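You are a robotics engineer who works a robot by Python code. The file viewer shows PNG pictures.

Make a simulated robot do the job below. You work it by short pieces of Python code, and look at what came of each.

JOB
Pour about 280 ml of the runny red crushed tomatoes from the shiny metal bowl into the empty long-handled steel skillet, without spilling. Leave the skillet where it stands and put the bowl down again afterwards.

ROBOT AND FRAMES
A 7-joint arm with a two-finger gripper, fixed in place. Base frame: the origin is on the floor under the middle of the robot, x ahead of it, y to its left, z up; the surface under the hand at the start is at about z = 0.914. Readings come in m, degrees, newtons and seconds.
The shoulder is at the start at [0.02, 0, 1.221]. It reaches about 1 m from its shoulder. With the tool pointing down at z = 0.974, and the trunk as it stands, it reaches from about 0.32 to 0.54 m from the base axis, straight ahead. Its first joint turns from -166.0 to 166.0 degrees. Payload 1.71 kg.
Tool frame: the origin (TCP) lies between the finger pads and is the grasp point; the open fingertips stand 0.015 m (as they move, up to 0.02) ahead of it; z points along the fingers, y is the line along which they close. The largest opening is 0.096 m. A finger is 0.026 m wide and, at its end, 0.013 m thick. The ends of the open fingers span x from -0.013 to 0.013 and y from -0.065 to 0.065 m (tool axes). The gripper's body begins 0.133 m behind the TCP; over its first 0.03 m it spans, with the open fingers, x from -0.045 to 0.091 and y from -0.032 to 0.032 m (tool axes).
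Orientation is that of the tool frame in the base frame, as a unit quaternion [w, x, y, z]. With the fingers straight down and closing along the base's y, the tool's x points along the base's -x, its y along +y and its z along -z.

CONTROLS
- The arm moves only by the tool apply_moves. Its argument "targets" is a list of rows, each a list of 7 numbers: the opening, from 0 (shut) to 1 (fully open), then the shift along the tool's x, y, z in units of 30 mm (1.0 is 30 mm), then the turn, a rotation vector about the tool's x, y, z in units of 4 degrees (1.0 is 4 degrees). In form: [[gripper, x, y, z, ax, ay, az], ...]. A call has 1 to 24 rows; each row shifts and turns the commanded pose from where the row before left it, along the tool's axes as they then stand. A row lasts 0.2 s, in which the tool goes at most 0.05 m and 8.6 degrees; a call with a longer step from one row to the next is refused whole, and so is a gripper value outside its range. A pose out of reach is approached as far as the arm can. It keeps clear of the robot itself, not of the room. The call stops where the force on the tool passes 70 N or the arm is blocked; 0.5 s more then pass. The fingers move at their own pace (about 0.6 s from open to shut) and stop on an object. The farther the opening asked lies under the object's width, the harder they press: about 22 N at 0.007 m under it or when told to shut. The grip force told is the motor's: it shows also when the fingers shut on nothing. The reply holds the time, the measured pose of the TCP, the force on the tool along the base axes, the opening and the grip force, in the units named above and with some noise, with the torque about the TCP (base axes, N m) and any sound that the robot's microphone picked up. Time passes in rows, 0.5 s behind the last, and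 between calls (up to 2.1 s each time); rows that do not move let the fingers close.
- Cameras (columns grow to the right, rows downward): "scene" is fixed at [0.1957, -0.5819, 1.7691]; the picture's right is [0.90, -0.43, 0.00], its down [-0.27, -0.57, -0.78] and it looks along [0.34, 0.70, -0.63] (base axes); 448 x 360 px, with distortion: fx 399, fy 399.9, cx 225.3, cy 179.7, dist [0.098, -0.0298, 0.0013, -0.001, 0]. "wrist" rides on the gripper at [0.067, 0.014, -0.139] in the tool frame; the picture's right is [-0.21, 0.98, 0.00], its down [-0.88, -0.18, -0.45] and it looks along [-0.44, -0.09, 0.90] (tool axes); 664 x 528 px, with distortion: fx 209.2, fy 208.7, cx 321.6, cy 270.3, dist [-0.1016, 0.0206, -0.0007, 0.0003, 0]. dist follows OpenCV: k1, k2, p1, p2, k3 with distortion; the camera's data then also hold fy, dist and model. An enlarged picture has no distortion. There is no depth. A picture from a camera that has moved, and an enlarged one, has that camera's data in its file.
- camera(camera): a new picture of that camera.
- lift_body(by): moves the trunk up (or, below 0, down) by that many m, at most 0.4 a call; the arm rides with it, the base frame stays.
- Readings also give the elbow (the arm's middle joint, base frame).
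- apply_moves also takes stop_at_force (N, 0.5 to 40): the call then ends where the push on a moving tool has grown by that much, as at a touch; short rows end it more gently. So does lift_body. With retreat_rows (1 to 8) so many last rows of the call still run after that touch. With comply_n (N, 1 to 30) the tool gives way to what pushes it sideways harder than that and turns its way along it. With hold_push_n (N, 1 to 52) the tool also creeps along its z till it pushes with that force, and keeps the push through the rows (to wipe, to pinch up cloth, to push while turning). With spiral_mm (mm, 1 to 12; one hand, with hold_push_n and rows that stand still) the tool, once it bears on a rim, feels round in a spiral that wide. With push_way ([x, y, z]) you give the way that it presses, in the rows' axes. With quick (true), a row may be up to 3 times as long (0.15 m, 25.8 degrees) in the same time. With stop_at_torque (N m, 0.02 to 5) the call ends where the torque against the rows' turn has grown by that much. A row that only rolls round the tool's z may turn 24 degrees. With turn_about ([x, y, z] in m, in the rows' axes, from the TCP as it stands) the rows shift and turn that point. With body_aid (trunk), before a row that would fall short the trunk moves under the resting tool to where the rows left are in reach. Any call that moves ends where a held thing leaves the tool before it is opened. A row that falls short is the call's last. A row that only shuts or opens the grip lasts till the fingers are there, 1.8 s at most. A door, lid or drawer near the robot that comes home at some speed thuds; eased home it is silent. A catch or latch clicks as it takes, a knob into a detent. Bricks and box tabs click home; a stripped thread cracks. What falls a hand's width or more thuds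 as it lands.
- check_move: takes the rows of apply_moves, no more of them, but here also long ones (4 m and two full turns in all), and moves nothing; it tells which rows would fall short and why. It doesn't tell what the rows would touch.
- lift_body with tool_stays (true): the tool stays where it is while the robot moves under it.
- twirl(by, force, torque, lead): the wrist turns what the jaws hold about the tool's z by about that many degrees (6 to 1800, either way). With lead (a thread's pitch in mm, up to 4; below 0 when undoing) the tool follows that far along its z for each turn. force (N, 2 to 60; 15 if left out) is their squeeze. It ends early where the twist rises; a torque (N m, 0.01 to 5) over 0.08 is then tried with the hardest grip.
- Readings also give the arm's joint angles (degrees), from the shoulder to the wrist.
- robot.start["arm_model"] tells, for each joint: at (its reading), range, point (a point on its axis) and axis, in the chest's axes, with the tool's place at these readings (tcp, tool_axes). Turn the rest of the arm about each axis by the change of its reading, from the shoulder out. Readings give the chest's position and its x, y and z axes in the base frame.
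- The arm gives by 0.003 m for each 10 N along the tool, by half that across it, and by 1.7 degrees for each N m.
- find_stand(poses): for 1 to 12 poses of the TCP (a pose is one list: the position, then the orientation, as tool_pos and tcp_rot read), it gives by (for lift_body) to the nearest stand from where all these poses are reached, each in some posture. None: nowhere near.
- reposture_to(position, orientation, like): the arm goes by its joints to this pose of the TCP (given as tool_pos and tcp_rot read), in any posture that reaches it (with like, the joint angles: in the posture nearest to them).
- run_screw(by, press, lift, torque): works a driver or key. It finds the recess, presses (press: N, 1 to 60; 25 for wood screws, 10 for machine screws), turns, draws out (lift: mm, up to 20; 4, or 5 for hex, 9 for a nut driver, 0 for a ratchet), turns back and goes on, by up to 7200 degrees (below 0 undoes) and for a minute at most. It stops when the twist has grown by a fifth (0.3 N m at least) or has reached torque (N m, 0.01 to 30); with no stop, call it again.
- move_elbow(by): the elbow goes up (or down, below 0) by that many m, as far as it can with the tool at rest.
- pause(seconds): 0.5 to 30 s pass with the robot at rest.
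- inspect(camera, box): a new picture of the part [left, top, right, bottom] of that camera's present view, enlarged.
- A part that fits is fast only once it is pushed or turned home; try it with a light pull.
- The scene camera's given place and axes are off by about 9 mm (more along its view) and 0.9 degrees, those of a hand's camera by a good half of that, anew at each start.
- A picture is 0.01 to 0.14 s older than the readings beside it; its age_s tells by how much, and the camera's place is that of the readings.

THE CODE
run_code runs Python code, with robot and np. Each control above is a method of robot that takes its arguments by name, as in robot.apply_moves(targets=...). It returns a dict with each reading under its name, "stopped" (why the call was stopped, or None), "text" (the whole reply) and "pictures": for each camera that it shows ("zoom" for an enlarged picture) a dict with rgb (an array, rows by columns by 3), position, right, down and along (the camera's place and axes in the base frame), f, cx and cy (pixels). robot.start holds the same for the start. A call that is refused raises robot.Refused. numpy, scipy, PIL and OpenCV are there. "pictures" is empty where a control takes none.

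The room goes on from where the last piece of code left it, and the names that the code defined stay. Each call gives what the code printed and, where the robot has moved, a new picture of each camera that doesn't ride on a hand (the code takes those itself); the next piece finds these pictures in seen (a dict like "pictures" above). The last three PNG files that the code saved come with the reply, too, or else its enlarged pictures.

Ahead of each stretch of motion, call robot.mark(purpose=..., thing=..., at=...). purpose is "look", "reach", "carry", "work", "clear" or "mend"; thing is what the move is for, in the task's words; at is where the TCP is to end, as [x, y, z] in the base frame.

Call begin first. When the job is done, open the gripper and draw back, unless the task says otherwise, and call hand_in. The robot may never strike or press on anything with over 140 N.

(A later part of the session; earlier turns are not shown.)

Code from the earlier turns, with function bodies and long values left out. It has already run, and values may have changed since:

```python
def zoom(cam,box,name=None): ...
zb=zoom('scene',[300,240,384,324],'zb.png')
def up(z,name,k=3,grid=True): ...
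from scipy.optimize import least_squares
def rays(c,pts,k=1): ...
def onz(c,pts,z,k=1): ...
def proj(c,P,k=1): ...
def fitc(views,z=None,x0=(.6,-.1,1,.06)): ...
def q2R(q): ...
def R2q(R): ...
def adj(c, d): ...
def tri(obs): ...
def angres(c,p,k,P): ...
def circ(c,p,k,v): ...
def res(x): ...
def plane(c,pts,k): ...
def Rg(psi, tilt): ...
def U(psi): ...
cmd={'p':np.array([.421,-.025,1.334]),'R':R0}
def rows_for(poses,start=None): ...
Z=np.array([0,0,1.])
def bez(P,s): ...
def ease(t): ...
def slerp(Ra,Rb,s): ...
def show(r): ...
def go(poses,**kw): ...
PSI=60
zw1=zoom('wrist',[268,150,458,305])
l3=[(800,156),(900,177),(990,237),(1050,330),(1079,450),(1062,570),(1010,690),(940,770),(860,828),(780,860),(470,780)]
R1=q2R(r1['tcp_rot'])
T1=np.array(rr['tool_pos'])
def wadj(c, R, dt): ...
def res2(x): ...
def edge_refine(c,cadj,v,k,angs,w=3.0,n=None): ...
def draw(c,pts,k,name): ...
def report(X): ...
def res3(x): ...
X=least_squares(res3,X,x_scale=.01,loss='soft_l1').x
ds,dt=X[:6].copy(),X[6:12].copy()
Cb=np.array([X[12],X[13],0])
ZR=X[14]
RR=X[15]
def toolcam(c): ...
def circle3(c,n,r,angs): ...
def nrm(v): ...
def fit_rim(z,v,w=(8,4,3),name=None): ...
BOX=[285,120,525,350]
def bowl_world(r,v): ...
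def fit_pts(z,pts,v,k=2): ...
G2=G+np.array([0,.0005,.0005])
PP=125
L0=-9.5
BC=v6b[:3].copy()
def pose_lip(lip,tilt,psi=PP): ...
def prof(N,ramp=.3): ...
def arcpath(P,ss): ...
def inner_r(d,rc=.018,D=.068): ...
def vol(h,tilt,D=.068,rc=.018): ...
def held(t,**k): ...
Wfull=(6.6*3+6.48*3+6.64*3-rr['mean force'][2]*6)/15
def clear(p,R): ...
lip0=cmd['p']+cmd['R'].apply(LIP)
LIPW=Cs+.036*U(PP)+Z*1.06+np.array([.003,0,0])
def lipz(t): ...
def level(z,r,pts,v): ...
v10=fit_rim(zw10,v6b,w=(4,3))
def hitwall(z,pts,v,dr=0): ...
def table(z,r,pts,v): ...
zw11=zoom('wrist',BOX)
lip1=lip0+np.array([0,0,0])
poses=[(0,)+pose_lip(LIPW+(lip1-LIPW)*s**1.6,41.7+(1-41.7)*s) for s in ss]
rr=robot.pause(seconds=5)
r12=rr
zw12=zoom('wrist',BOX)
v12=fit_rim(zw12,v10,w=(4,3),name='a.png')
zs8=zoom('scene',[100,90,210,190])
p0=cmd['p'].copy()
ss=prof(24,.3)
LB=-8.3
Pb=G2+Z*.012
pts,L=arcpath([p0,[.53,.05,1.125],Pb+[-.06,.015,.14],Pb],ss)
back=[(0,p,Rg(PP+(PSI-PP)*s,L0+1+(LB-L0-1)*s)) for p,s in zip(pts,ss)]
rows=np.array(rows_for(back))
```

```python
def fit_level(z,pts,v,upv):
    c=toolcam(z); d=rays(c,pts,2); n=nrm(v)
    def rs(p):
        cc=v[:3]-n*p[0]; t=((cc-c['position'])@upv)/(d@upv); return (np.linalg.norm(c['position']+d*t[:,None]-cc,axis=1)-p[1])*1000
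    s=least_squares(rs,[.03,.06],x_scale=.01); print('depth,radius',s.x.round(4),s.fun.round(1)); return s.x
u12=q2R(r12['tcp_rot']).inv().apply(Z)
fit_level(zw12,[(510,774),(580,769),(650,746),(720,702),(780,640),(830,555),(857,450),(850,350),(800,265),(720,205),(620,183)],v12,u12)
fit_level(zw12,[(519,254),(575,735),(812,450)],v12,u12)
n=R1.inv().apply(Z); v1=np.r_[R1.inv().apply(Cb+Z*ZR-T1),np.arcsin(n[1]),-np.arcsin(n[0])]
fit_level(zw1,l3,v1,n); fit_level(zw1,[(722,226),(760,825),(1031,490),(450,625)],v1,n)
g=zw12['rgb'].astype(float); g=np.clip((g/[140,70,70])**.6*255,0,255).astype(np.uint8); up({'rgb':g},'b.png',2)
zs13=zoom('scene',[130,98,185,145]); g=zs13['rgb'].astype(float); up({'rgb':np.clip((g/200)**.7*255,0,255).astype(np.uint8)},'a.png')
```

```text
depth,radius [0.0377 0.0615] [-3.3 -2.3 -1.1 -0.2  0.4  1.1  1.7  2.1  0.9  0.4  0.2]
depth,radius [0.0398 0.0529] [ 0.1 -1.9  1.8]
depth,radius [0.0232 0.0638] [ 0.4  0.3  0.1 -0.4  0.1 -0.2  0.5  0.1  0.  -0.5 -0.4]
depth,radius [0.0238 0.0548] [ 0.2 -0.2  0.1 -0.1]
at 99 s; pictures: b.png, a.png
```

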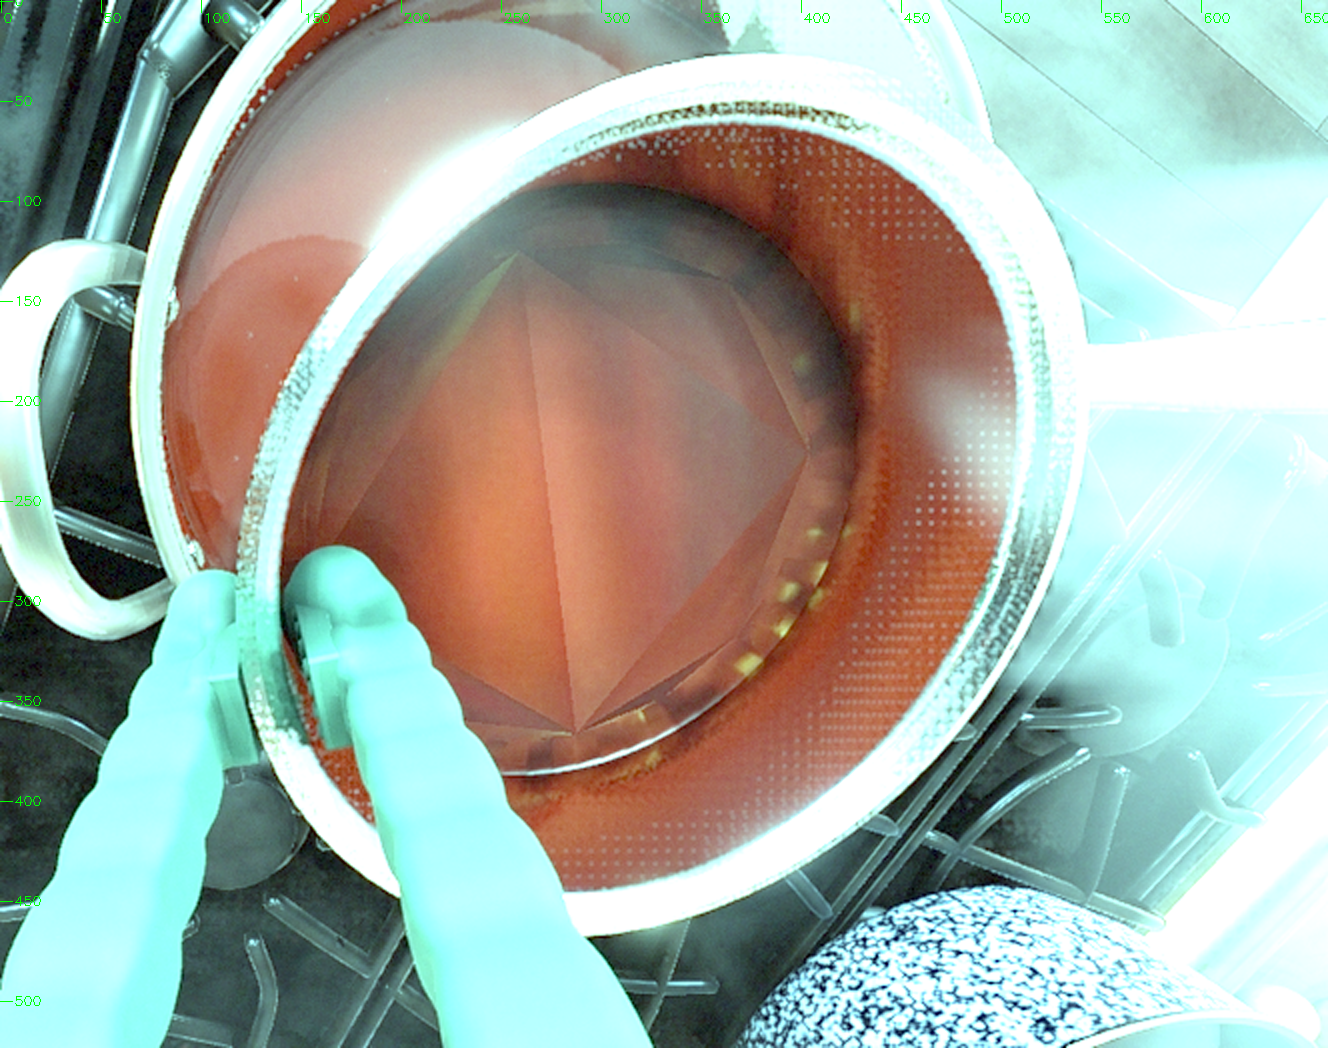

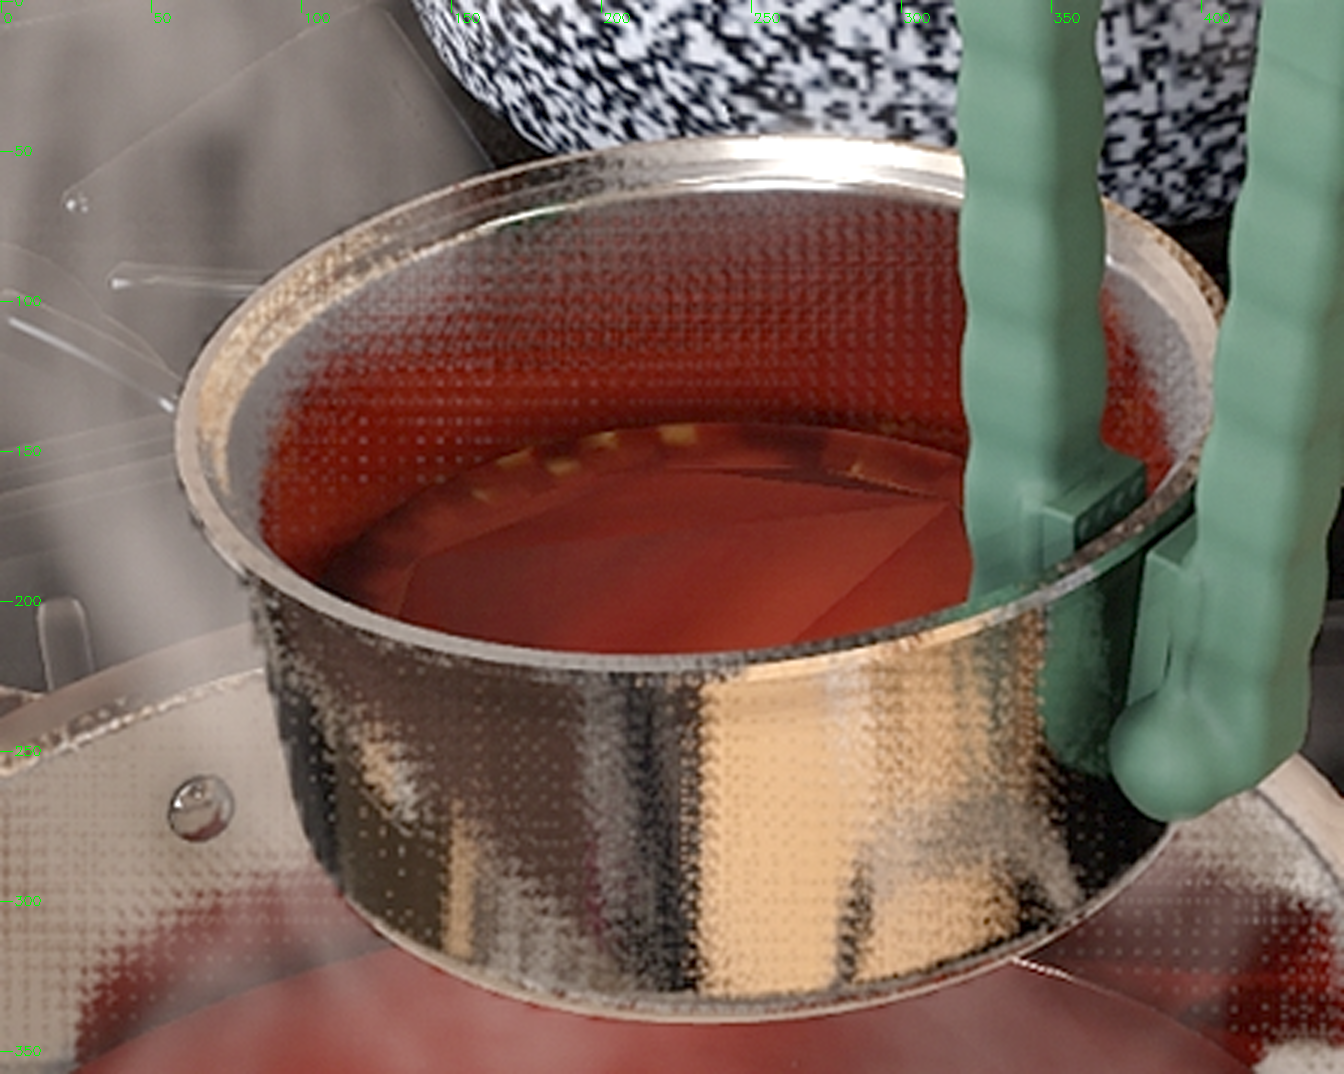

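```python
srim=[(175,430),(200,345),(270,275),(380,212),(500,168),(630,143),(770,134),(900,143),(1110,200),(1190,255),(1222,310),(1190,490),(1100,570),(1000,620),(860,655),(700,672),(560,672),(420,652),(300,610),(210,540)]
sl=[(318,578),(370,525),(440,482),(520,450),(600,432),(690,422),(780,423),(870,434),(955,453)]
wl=[(505,774),(560,771),(620,757),(680,730),(740,685),(790,628),(830,555),(852,480),(859,410),(848,340),(810,275),(750,222),(680,191),(600,182),(540,188)]
R12=q2R(r12['tcp_rot']); T12=np.array(r12['tool_pos'])
cs=adj(zs13,ds); cs=dict(cs); cs['position']=R12.inv().apply(cs['position']-T12)
for k in('right','down','along'): cs[k]=R12.inv().apply(cs[k])
for v in (v12,np.r_[v12[:3],np.radians(8.4),v12[4]]):
    n=nrm(v); e1=np.array([0,1.,0])-n*n[1]; e1/=np.linalg.norm(e1); e2=np.cross(n,e1)
    d=rays(cs,srim,3)
    def rs(o):
        p=cs['position']+o; t=((v[:3]-p)@n)/(d@n); return (np.linalg.norm(p+d*t[:,None]-v[:3],axis=1)-RR)*1000
    so=least_squares(rs,np.zeros(3),x_scale=.01); print('scene shift',so.x.round(4),so.fun.std().round(2)); ps=cs['position']+so.x
    cw=toolcam(zw12); dl=rays(cs,sl,3); dwl=rays(cw,wl,2); df=rays(cw,[(519,254),(575,735),(812,450)],2)
    def rs(p):
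        m=n-p[2]*e1-p[3]*e2; cc=v[:3]-n*p[0]; o=[]
        for P,D,rad in((ps,dl,p[1]),(cw['position'],dwl,p[1]),(cw['position'],df,p[1]*.0548/.0638)):
            Q=P+D*(((cc-P)@m)/(D@m))[:,None]-cc; Q=Q-np.outer(Q@n,n); o.append((np.linalg.norm(Q,axis=1)-rad)*1000)
        return np.concatenate(o)
    so=least_squares(rs,[.042,.0625,0,0],x_scale=.01); print(so.x.round(4),so.fun.round(1),'out',round((so.x[0]-.023)*np.pi*((.0638+so.x[1])/2)**2*1e6))
```

```text
scene shift [-0.0119  0.0112  0.0121] 0.88
[ 0.0433  0.0627  0.0778 -0.0069] [-1.  -0.7 -0.5 -0.1 -0.2 -0.2 -0.3 -0.5 -0.2 -0.2  0.1  0.7  1.1  0.9
  0.6  0.2  0.1  0.8  1.2  0.5 -0.  -0.2 -0.4 -0.3 -1.1 -0.4 -0.1] out 255
scene shift [-0.0183  0.0156  0.0174] 0.83
[ 0.0433  0.0628  0.0941 -0.0047] [-1.2 -0.9 -0.7 -0.2 -0.2 -0.2 -0.3 -0.4 -0.2 -0.3  0.1  0.7  1.2  1.
  0.7  0.3  0.2  0.9  1.3  0.6  0.  -0.2 -0.5 -0.4 -1.2 -0.5  0.1] out 255
at 99 s; pictures: none, as the robot has not moved
```

```python
robot.mark(purpose='carry',thing='shiny metal bowl',at=G2.round(3).tolist())
r13=go(back)
if r13['stopped'] is None and r13['grip_force']>15:
    r14=go([(0,G2+Z*h,Rg(PSI,LB)) for h in (.008,.005,.003,.0015,0,-.0015)],stop_at_force=3)
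    r=robot.pause(seconds=.8); print(r['text'])
zw14=zoom('wrist',BOX); v14=fit_rim(zw14,v10,w=(5,4,3),name='a.png'); bowl_world(r,v14)
zb4=zoom('scene',[295,235,385,325]); up(zb4,'b.png')
```

```text
t 104.5 stop None pos [0.6731, -0.2308, 0.9699] dp [-0.5 -0.   0.4] dR [-0.22  0.5   0.06] F [0.0, -0.2, -4.0] T [-0.23, 0.11, -0.03] w 0.0033 g 19.2
time: 106.4
tool_pos: [0.671, -0.2308, 0.9577]
tcp_rot: [0.017, 0.258, 0.964, 0.07]
force: [-0.7, -0.3, -3.0]
torque: [-0.18, -0.01, 0.0]
width: 0.0033
grip_force: 18.4
joint angles: [21.1, 60.4, -4.3, 64.9, 15.4, 54.1, -2.3]
elbow: [0.3635, -0.1357, 1.3861]
joints allow a turn about the tool's z of: [190.0, -200.0]
trunk travel left (down, up): [-0.3, 0.086]
chest position: [0.0207, 0.0007, 1.22]
chest axes: [[0.9999, 0.0, -0.0169], [0.0, 1.0, 0.0001], [0.0169, -0.0001, 0.9999]]
stopped in row 6: the force on the tool changed by as much as was asked; the commanded pose now lies on the row's line, as far along as the tool got
t 106.4 stop stopped in row 6: the force on the tool changed by as much as was asked; the commanded pose now lies on the row's line, as far along as the tool got pos [0.671, -0.2308, 0.9577] dp [0. 0. 0.] dR [0. 0. 0.] F [-0.7, -0.3, -3.0] T [-0.18, -0.01, 0.0] w 0.0033 g 18.4
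time: 107.3
tool_pos: [0.671, -0.2308, 0.9578]
tcp_rot: [0.016, 0.258, 0.964, 0.071]
force: [0.1, -0.7, -2.4]
mean force: [0.41, -0.18, -2.45]
torque: [-0.15, 0.01, -0.06]
width: 0.0033
grip_force: 19.1
joint angles: [21.1, 60.4, -4.3, 64.9, 15.4, 54.2, -2.3]
elbow: [0.3635, -0.1357, 1.3861]
trunk travel left (down, up): [-0.3, 0.086]
chest position: [0.0207, 0.0007, 1.22]
chest axes: [[0.9999, 0.0, -0.0169], [0.0, 1.0, 0.0001], [0.0169, -0.0001, 0.9999]]
rim centre [ 0.0056  0.0665 -0.0069] tilt [8.33 0.4 ] n 71 med 0.57 near rim [ 0.0056 -0.0052 -0.0174]
bowl centre [ 0.6986 -0.1719  0.9743] tilt ahead -0.0 side -0.7
at 107 s; pictures: scene, a.png, b.png
```

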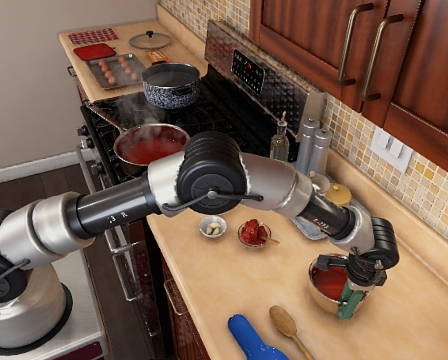

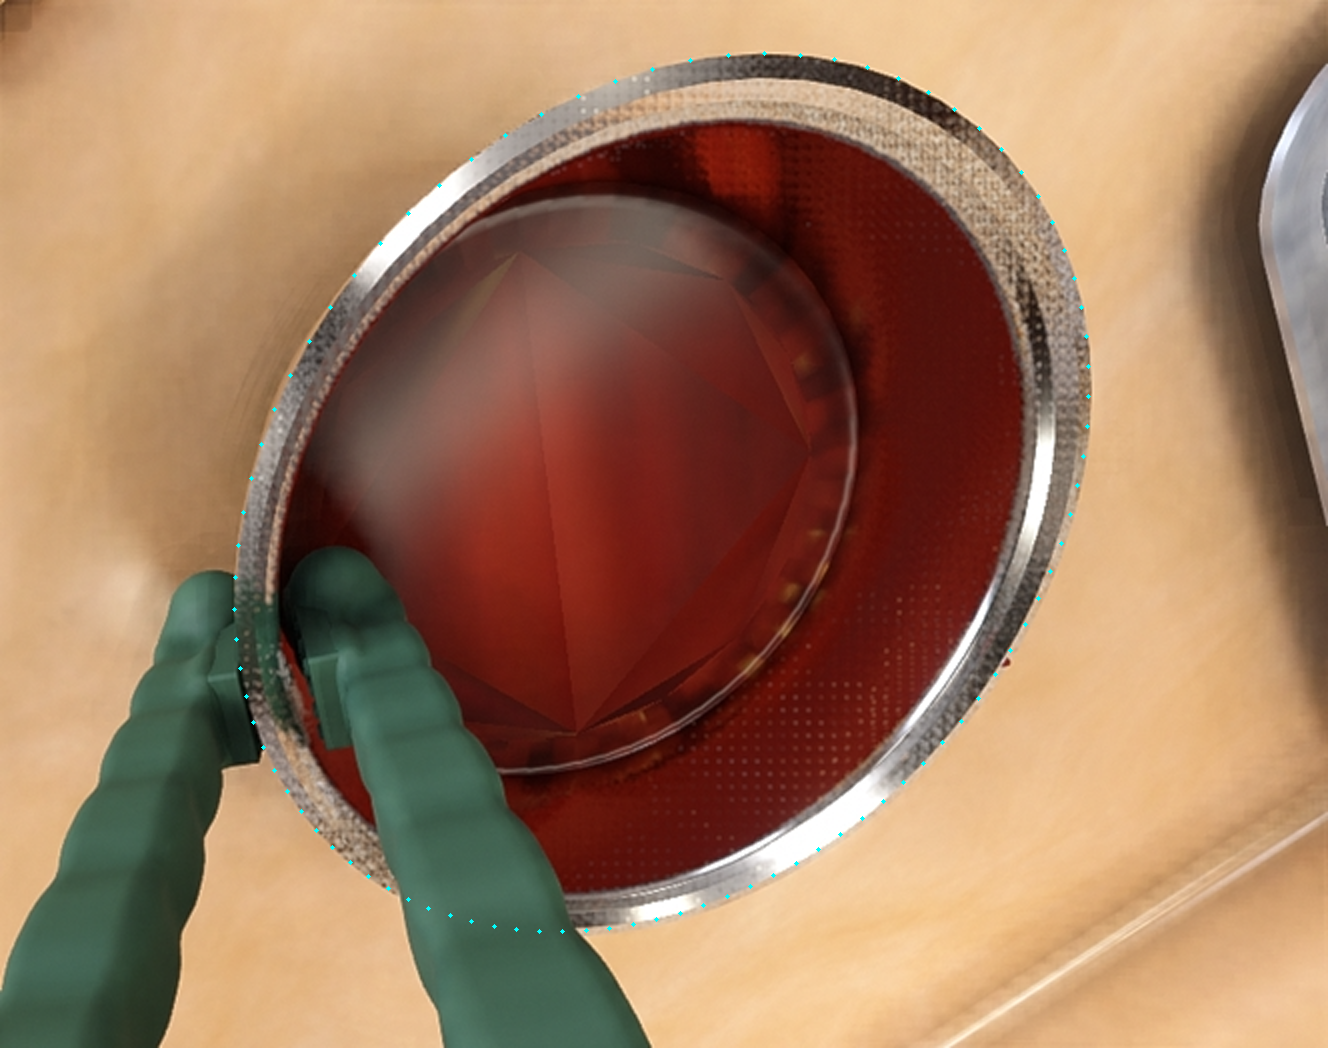

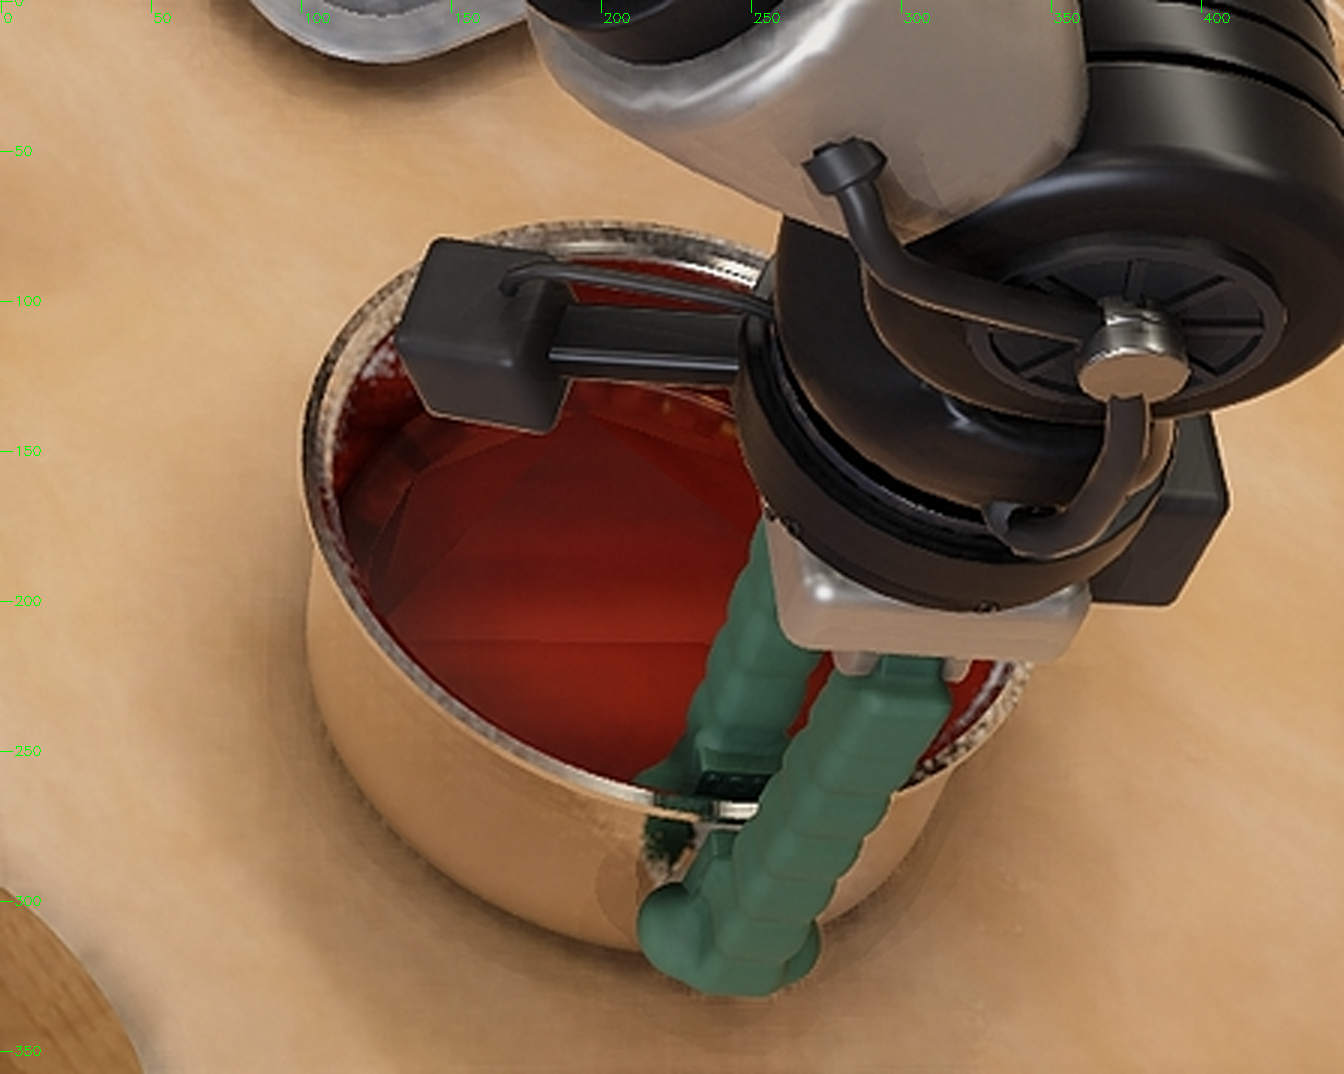

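```python
p0=cmd['p'].copy(); Ra=cmd['R']; p1=p0-Z*.0006; Pend=np.array([.53,-.12,1.15])
robot.mark(purpose='clear',thing='shiny metal bowl',at=Pend.tolist())
poses=[(0,p1,Ra),(.3,p1,Ra),(.3,p1,Ra)]
ss=prof(13,.45); pts,L=arcpath([p1,p1-Ra.apply([0,0,.11]),p1+[-.04,.01,.13],Pend],ss)
for p,s in zip(pts,ss):
    poses.append((.3+.7*np.clip((s-.3)/.6,0,1),p,slerp(Ra,Rg(70,0),np.clip((s-.2)/.8,0,1))))
for g,p,R in poses[3:]:
    w=p-R.apply([0,0,.257]); print(round(g,2),p.round(3),np.hypot(max(0,.669-w[0]),max(0,1.408-w[2])).round(3))
rows=np.array(rows_for(poses)); print(np.linalg.norm(rows[:,1:4],axis=1).max()*.03)
r15=go(poses); print(r15['text'])
zb15=zoom('scene',[300,240,384,324]); up(zb15,'a.png')
w15=robot.camera(camera='wrist')['pictures']['wrist']; up(w15,'w.png',2)
s15=robot.camera(camera='scene')['pictures']['scene']; up(s15,'s.png',3,False)
```

```text
0.3 [ 0.671 -0.231  0.958] 0.196
0.3 [ 0.67  -0.232  0.964] 0.19
0.3 [ 0.669 -0.233  0.98 ] 0.175
0.3 [ 0.665 -0.234  1.006] 0.149
0.3 [ 0.655 -0.231  1.039] 0.118
0.45 [ 0.635 -0.218  1.071] 0.093
0.61 [ 0.611 -0.197  1.096] 0.088
0.78 [ 0.585 -0.174  1.115] 0.097
0.92 [ 0.562 -0.152  1.13 ] 0.112
1.0 [ 0.545 -0.135  1.141] 0.126
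1.0 [ 0.535 -0.125  1.147] 0.135
1.0 [ 0.531 -0.121  1.15 ] 0.138
1.0 [ 0.53 -0.12  1.15] 0.139
0.040359229850264244
t 111.1 stop None pos [0.5319, -0.1196, 1.1502] dp [1.9 0.4 0.2] dR [-0.06 -0.34  0.08] F [-0.1, -0.5, 1.0] T [0.01, 0.0, -0.03] w 0.096 g 0.0
time: 111.1
tool_pos: [0.5319, -0.1196, 1.1502]
tcp_rot: [0.003, 0.173, 0.985, 0.0]
force: [-0.1, -0.5, 1.0]
torque: [0.01, 0.0, -0.03]
width: 0.096
grip_force: 0.0
joint angles: [7.7, 24.2, -8.0, 99.8, 4.3, 55.0, 2.6]
elbow: [0.2179, -0.0331, 1.5747]
joints allow a turn about the tool's z of: [220.0, -230.0]
trunk travel left (down, up): [-0.3, 0.086]
chest position: [0.0204, 0.0007, 1.22]
chest axes: [[0.9999, 0.0, -0.0167], [0.0, 1.0, 0.0001], [0.0167, -0.0001, 0.9999]]
at 111 s; pictures: scene, a.png, w.png, s.png
```

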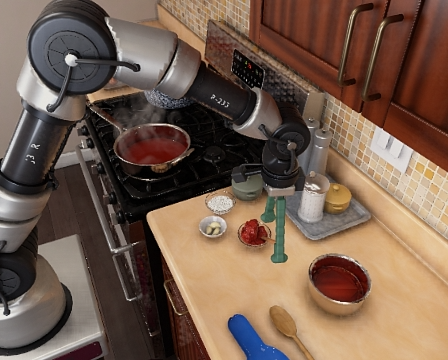

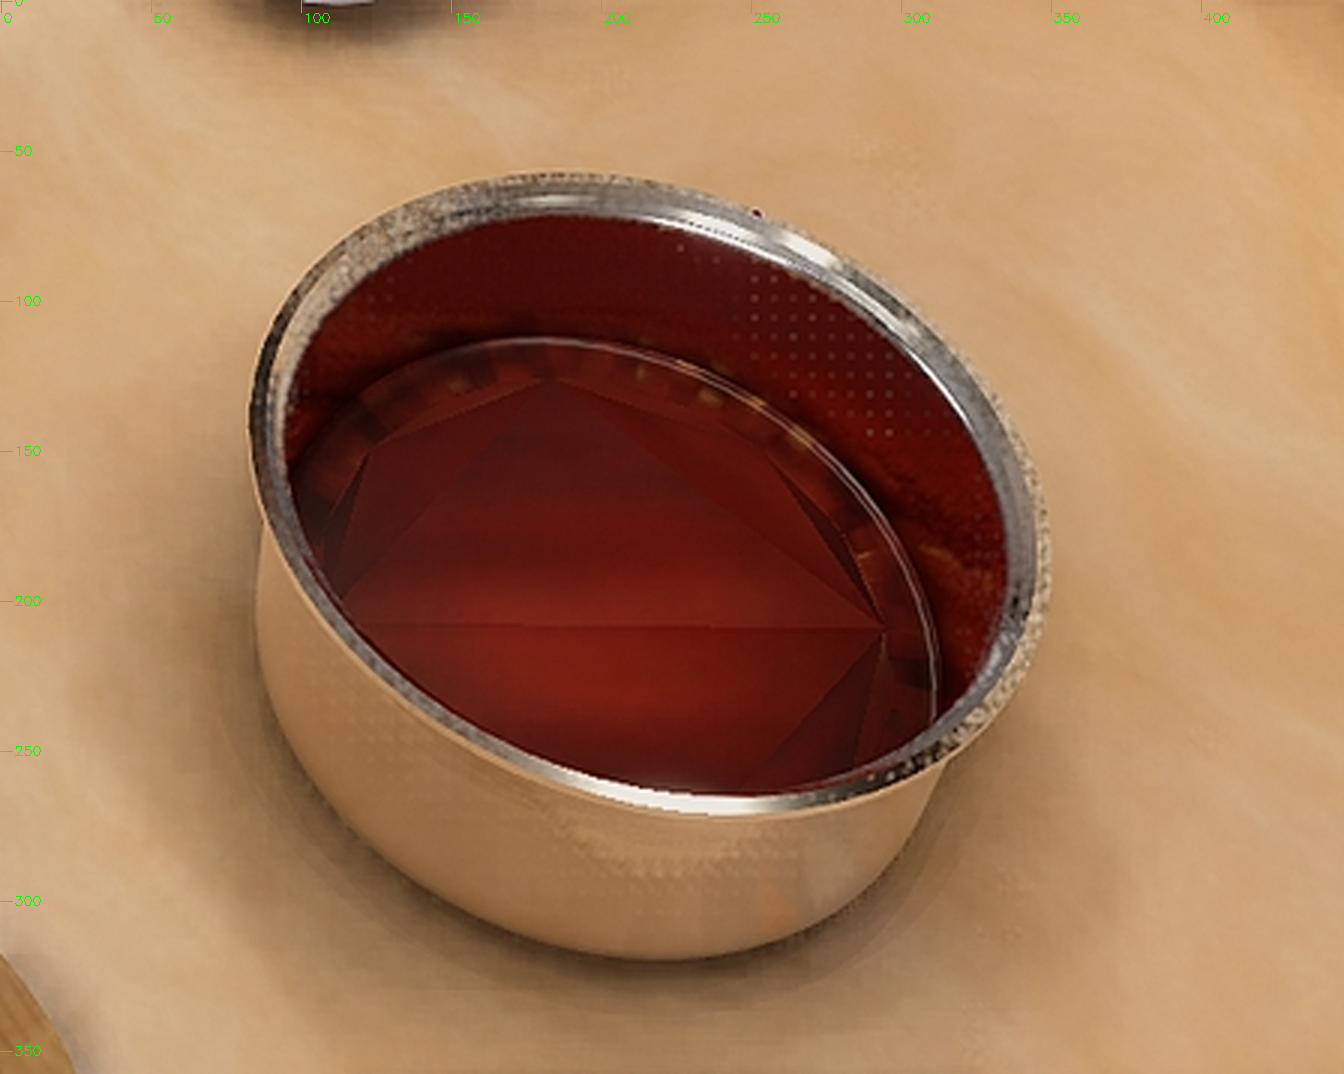

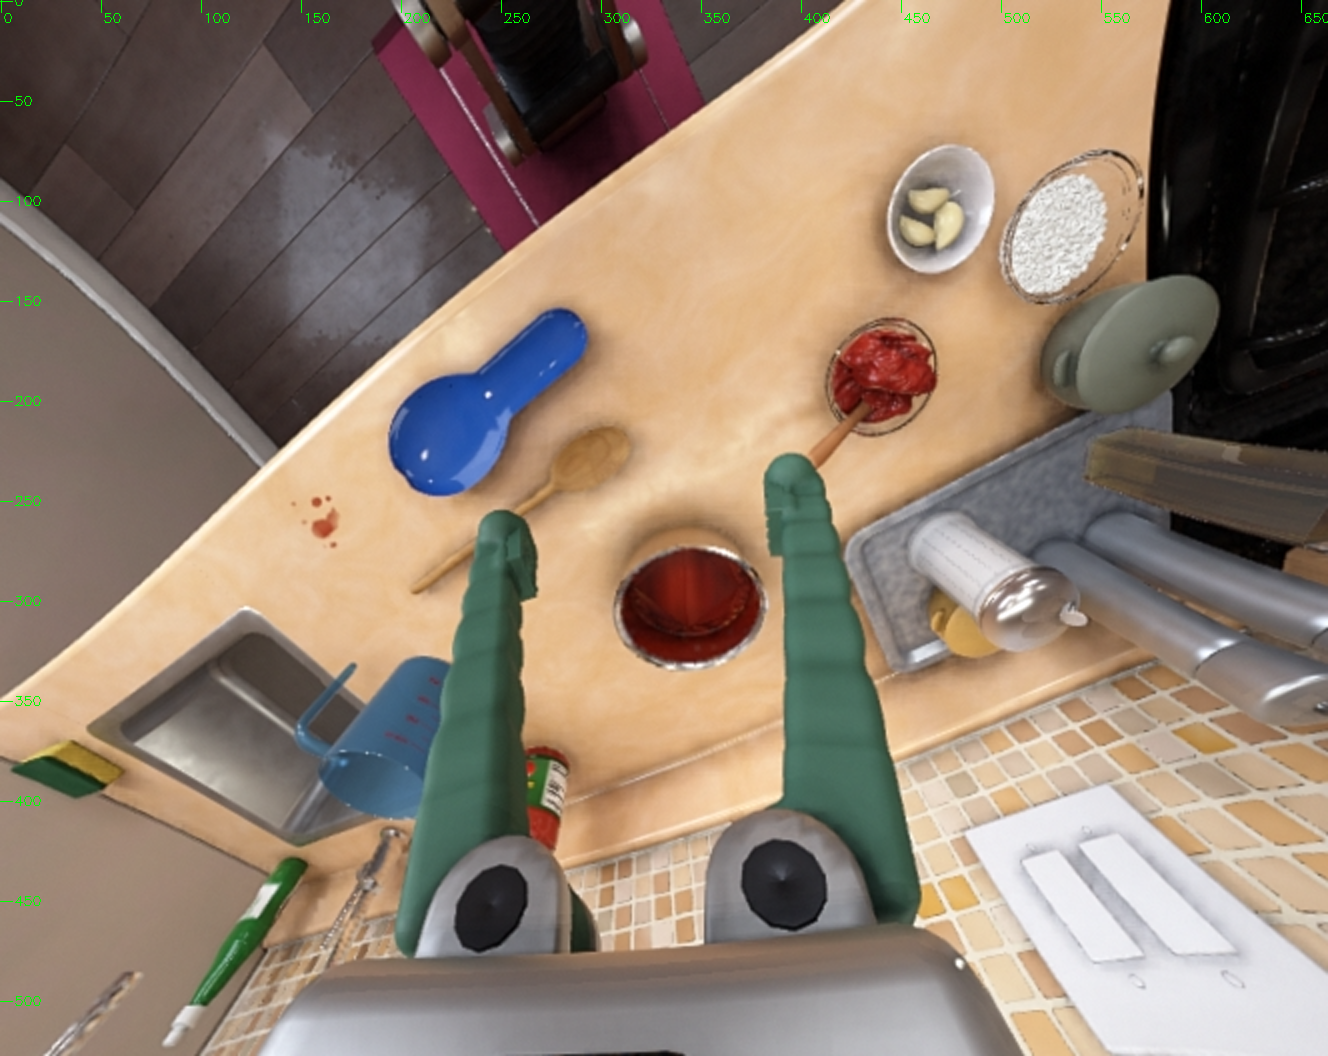

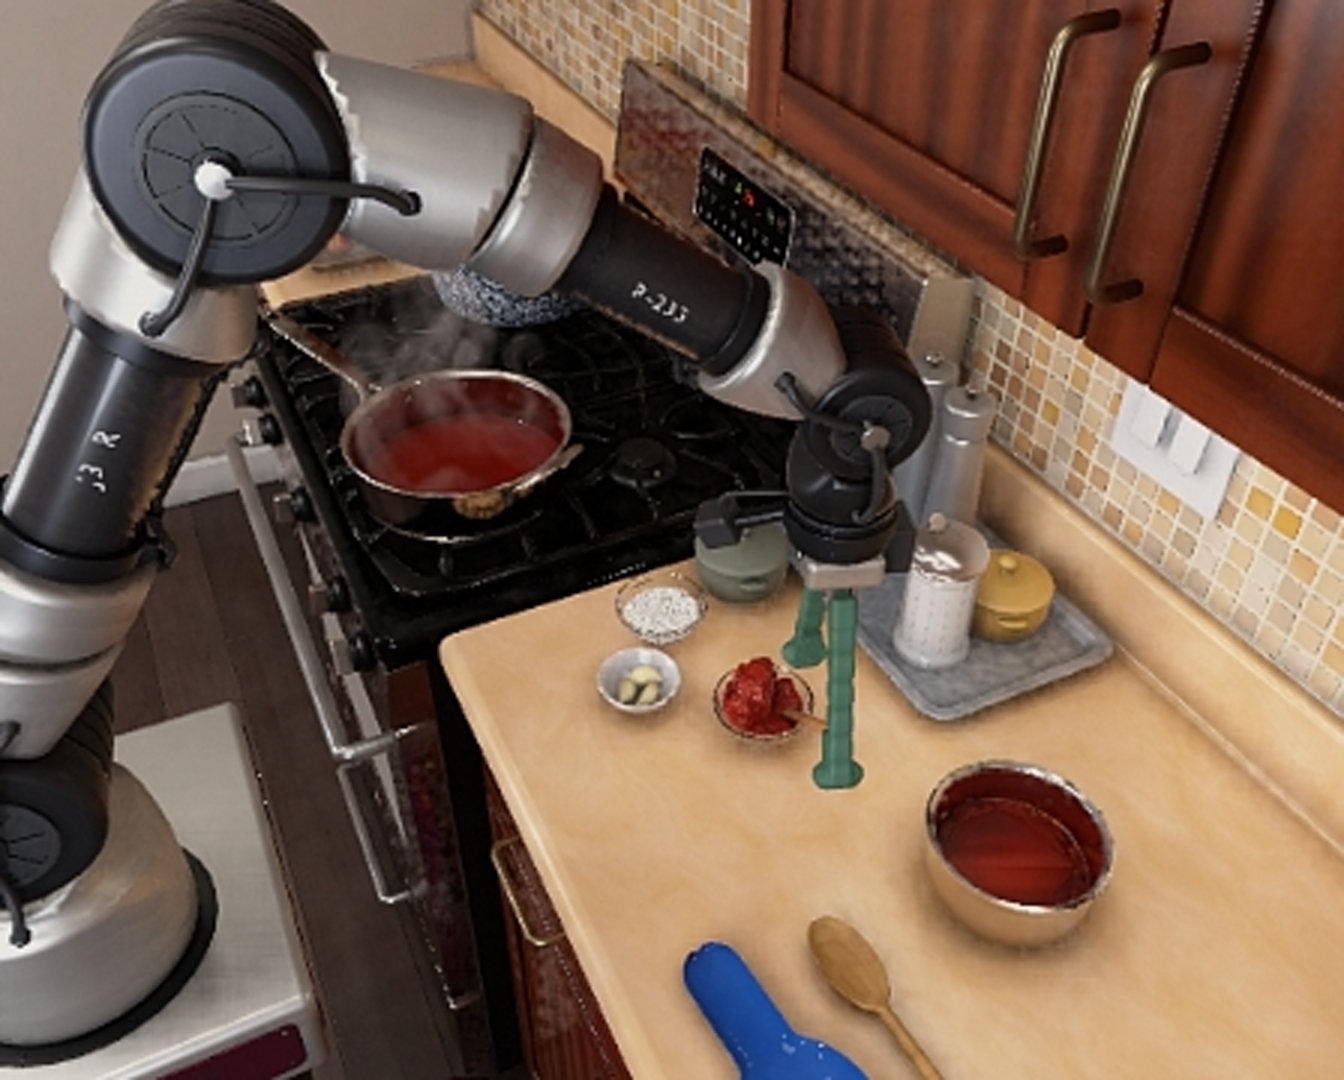

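```python
R14=q2R(r['tcp_rot'])
a=adj(zb15,ds); b=adj(wadj(zw14,R14,dt),X[33:39])
for nm,p,q in (('far',(885,628),(576,735)),('+y',(552,376),(812,452)),('+y-x',(368,452),(728,279))):
    print(nm,tri([(a,p,3),(b,q,2)]).round(4))
a0=adj(zb,ds); b0=adj(wadj(zw1,R1,dt),X[33:39])
for nm,p,q in (('far',(950,575),(760,825)),('+y',(615,320),(1031,490)),('near',(360,533),(722,226))):
    print('start',nm,tri([(a0,p,3),(b0,q,2)]).round(4))
zw15=zoom('wrist',[300,255,390,345]); g=zw15['rgb'].astype(float); up({'rgb':np.clip((g/220)**.7*255,0,255).astype(np.uint8)},'a.png',2)
zs15=zoom('scene',[75,95,245,230]); g=zs15['rgb'].astype(float); up({'rgb':np.clip((g/255)**.65*255,0,255).astype(np.uint8)},'b.png')
```

```text
far [ 0.7488 -0.1954  0.9284]
+y [ 0.7321 -0.1159  0.9236]
+y-x [ 0.6874 -0.1143  0.9232]
start far [ 0.7533 -0.2016  0.9498]
start +y [ 0.7334 -0.1263  0.9519]
start near [ 0.6585 -0.1449  0.9501]
at 111 s; pictures: a.png, b.png
```

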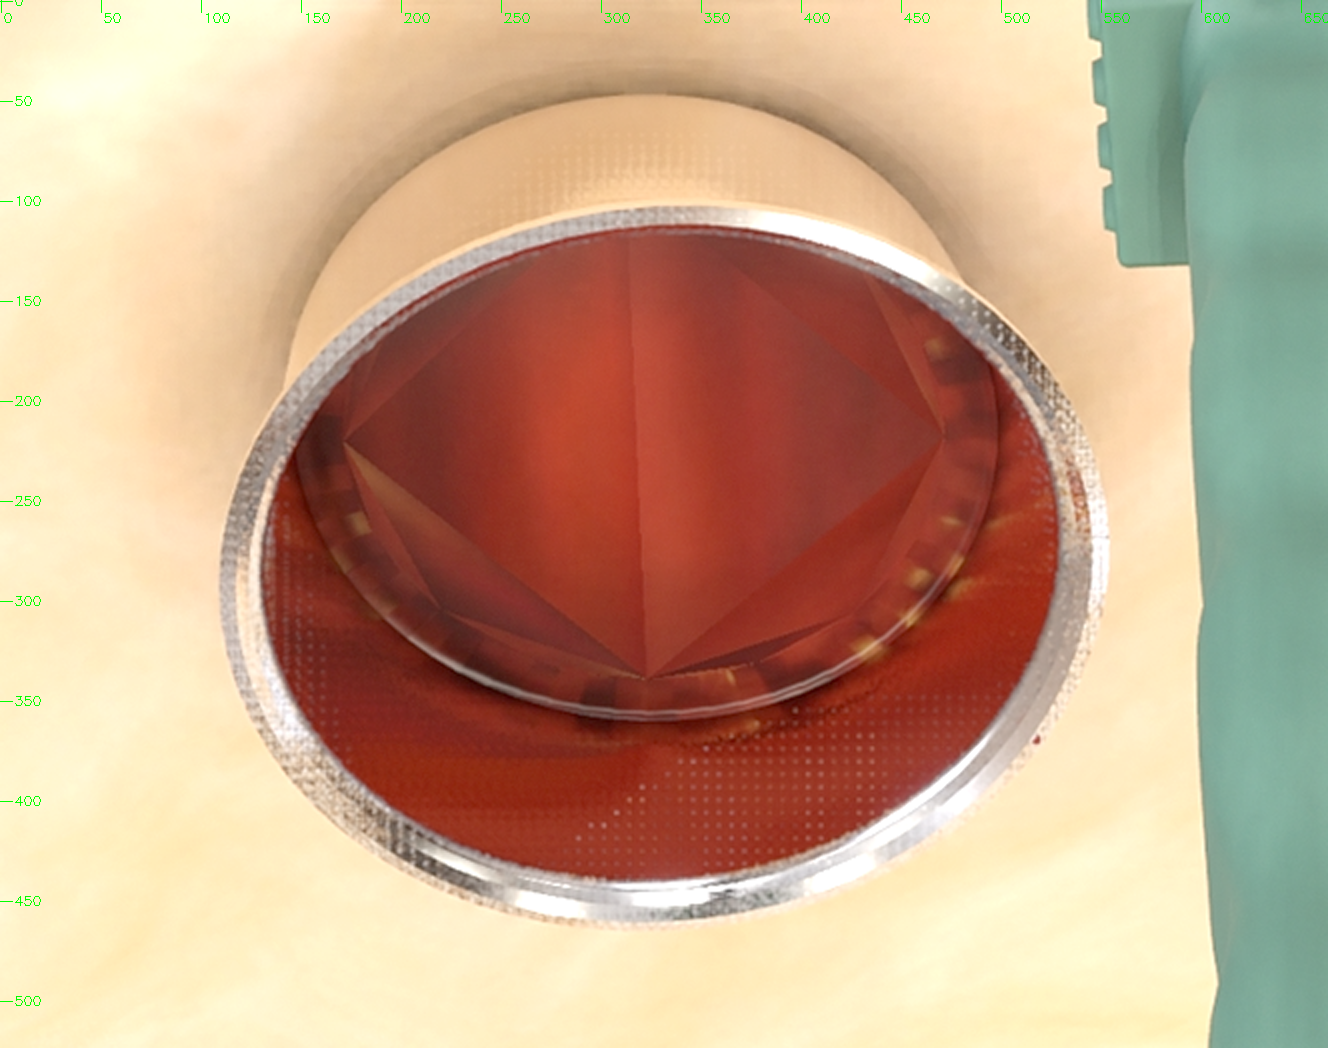

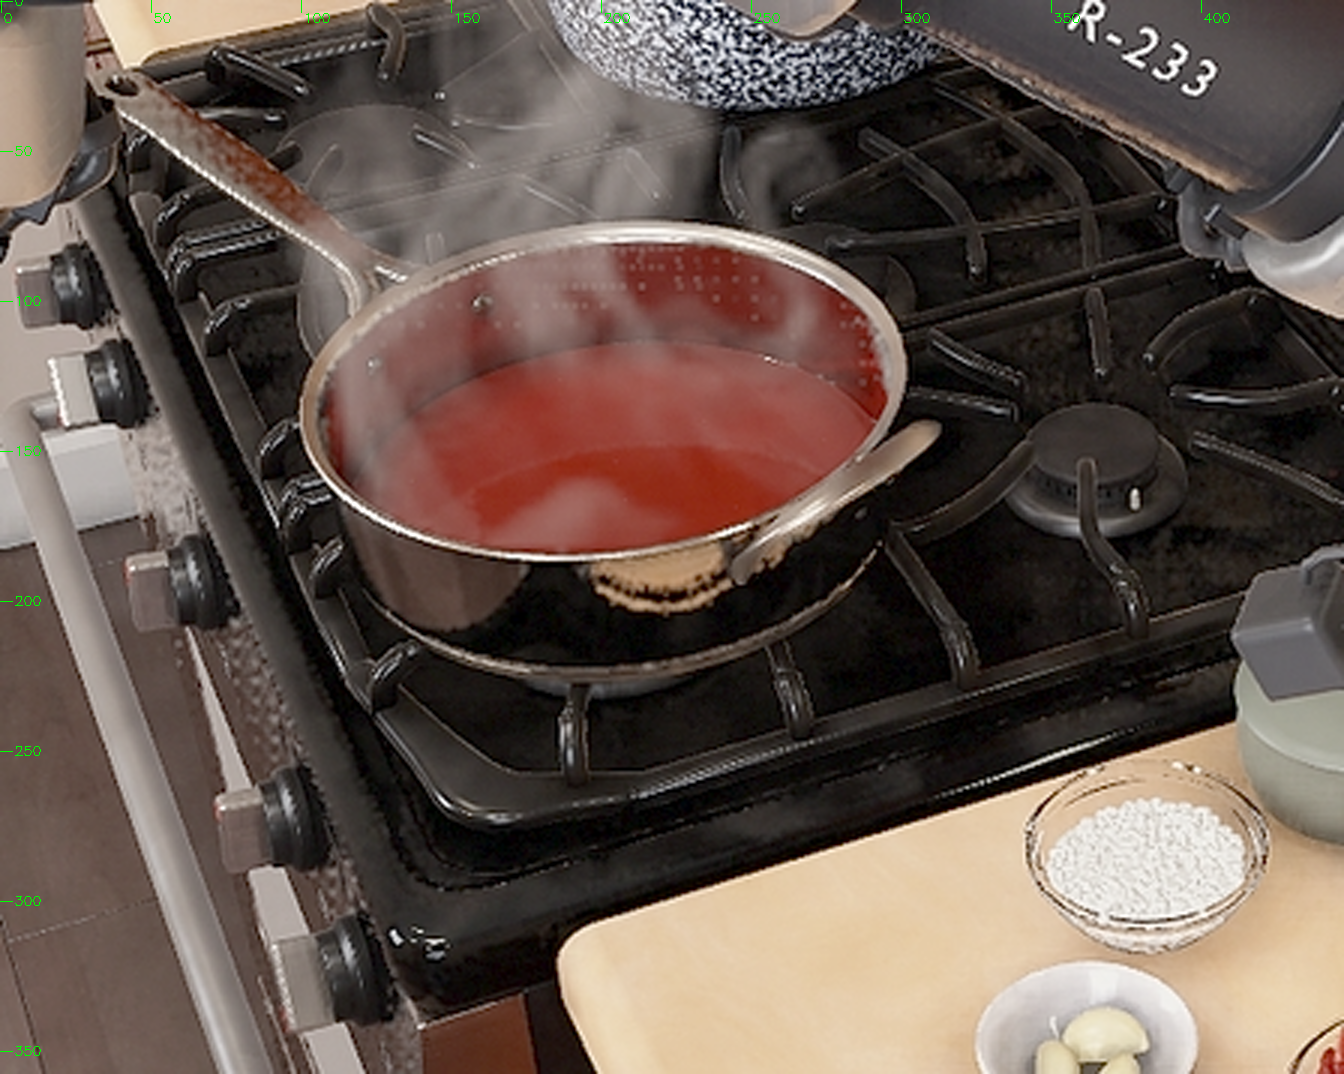

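Request:
hand_in()

```text
Handed in.
```

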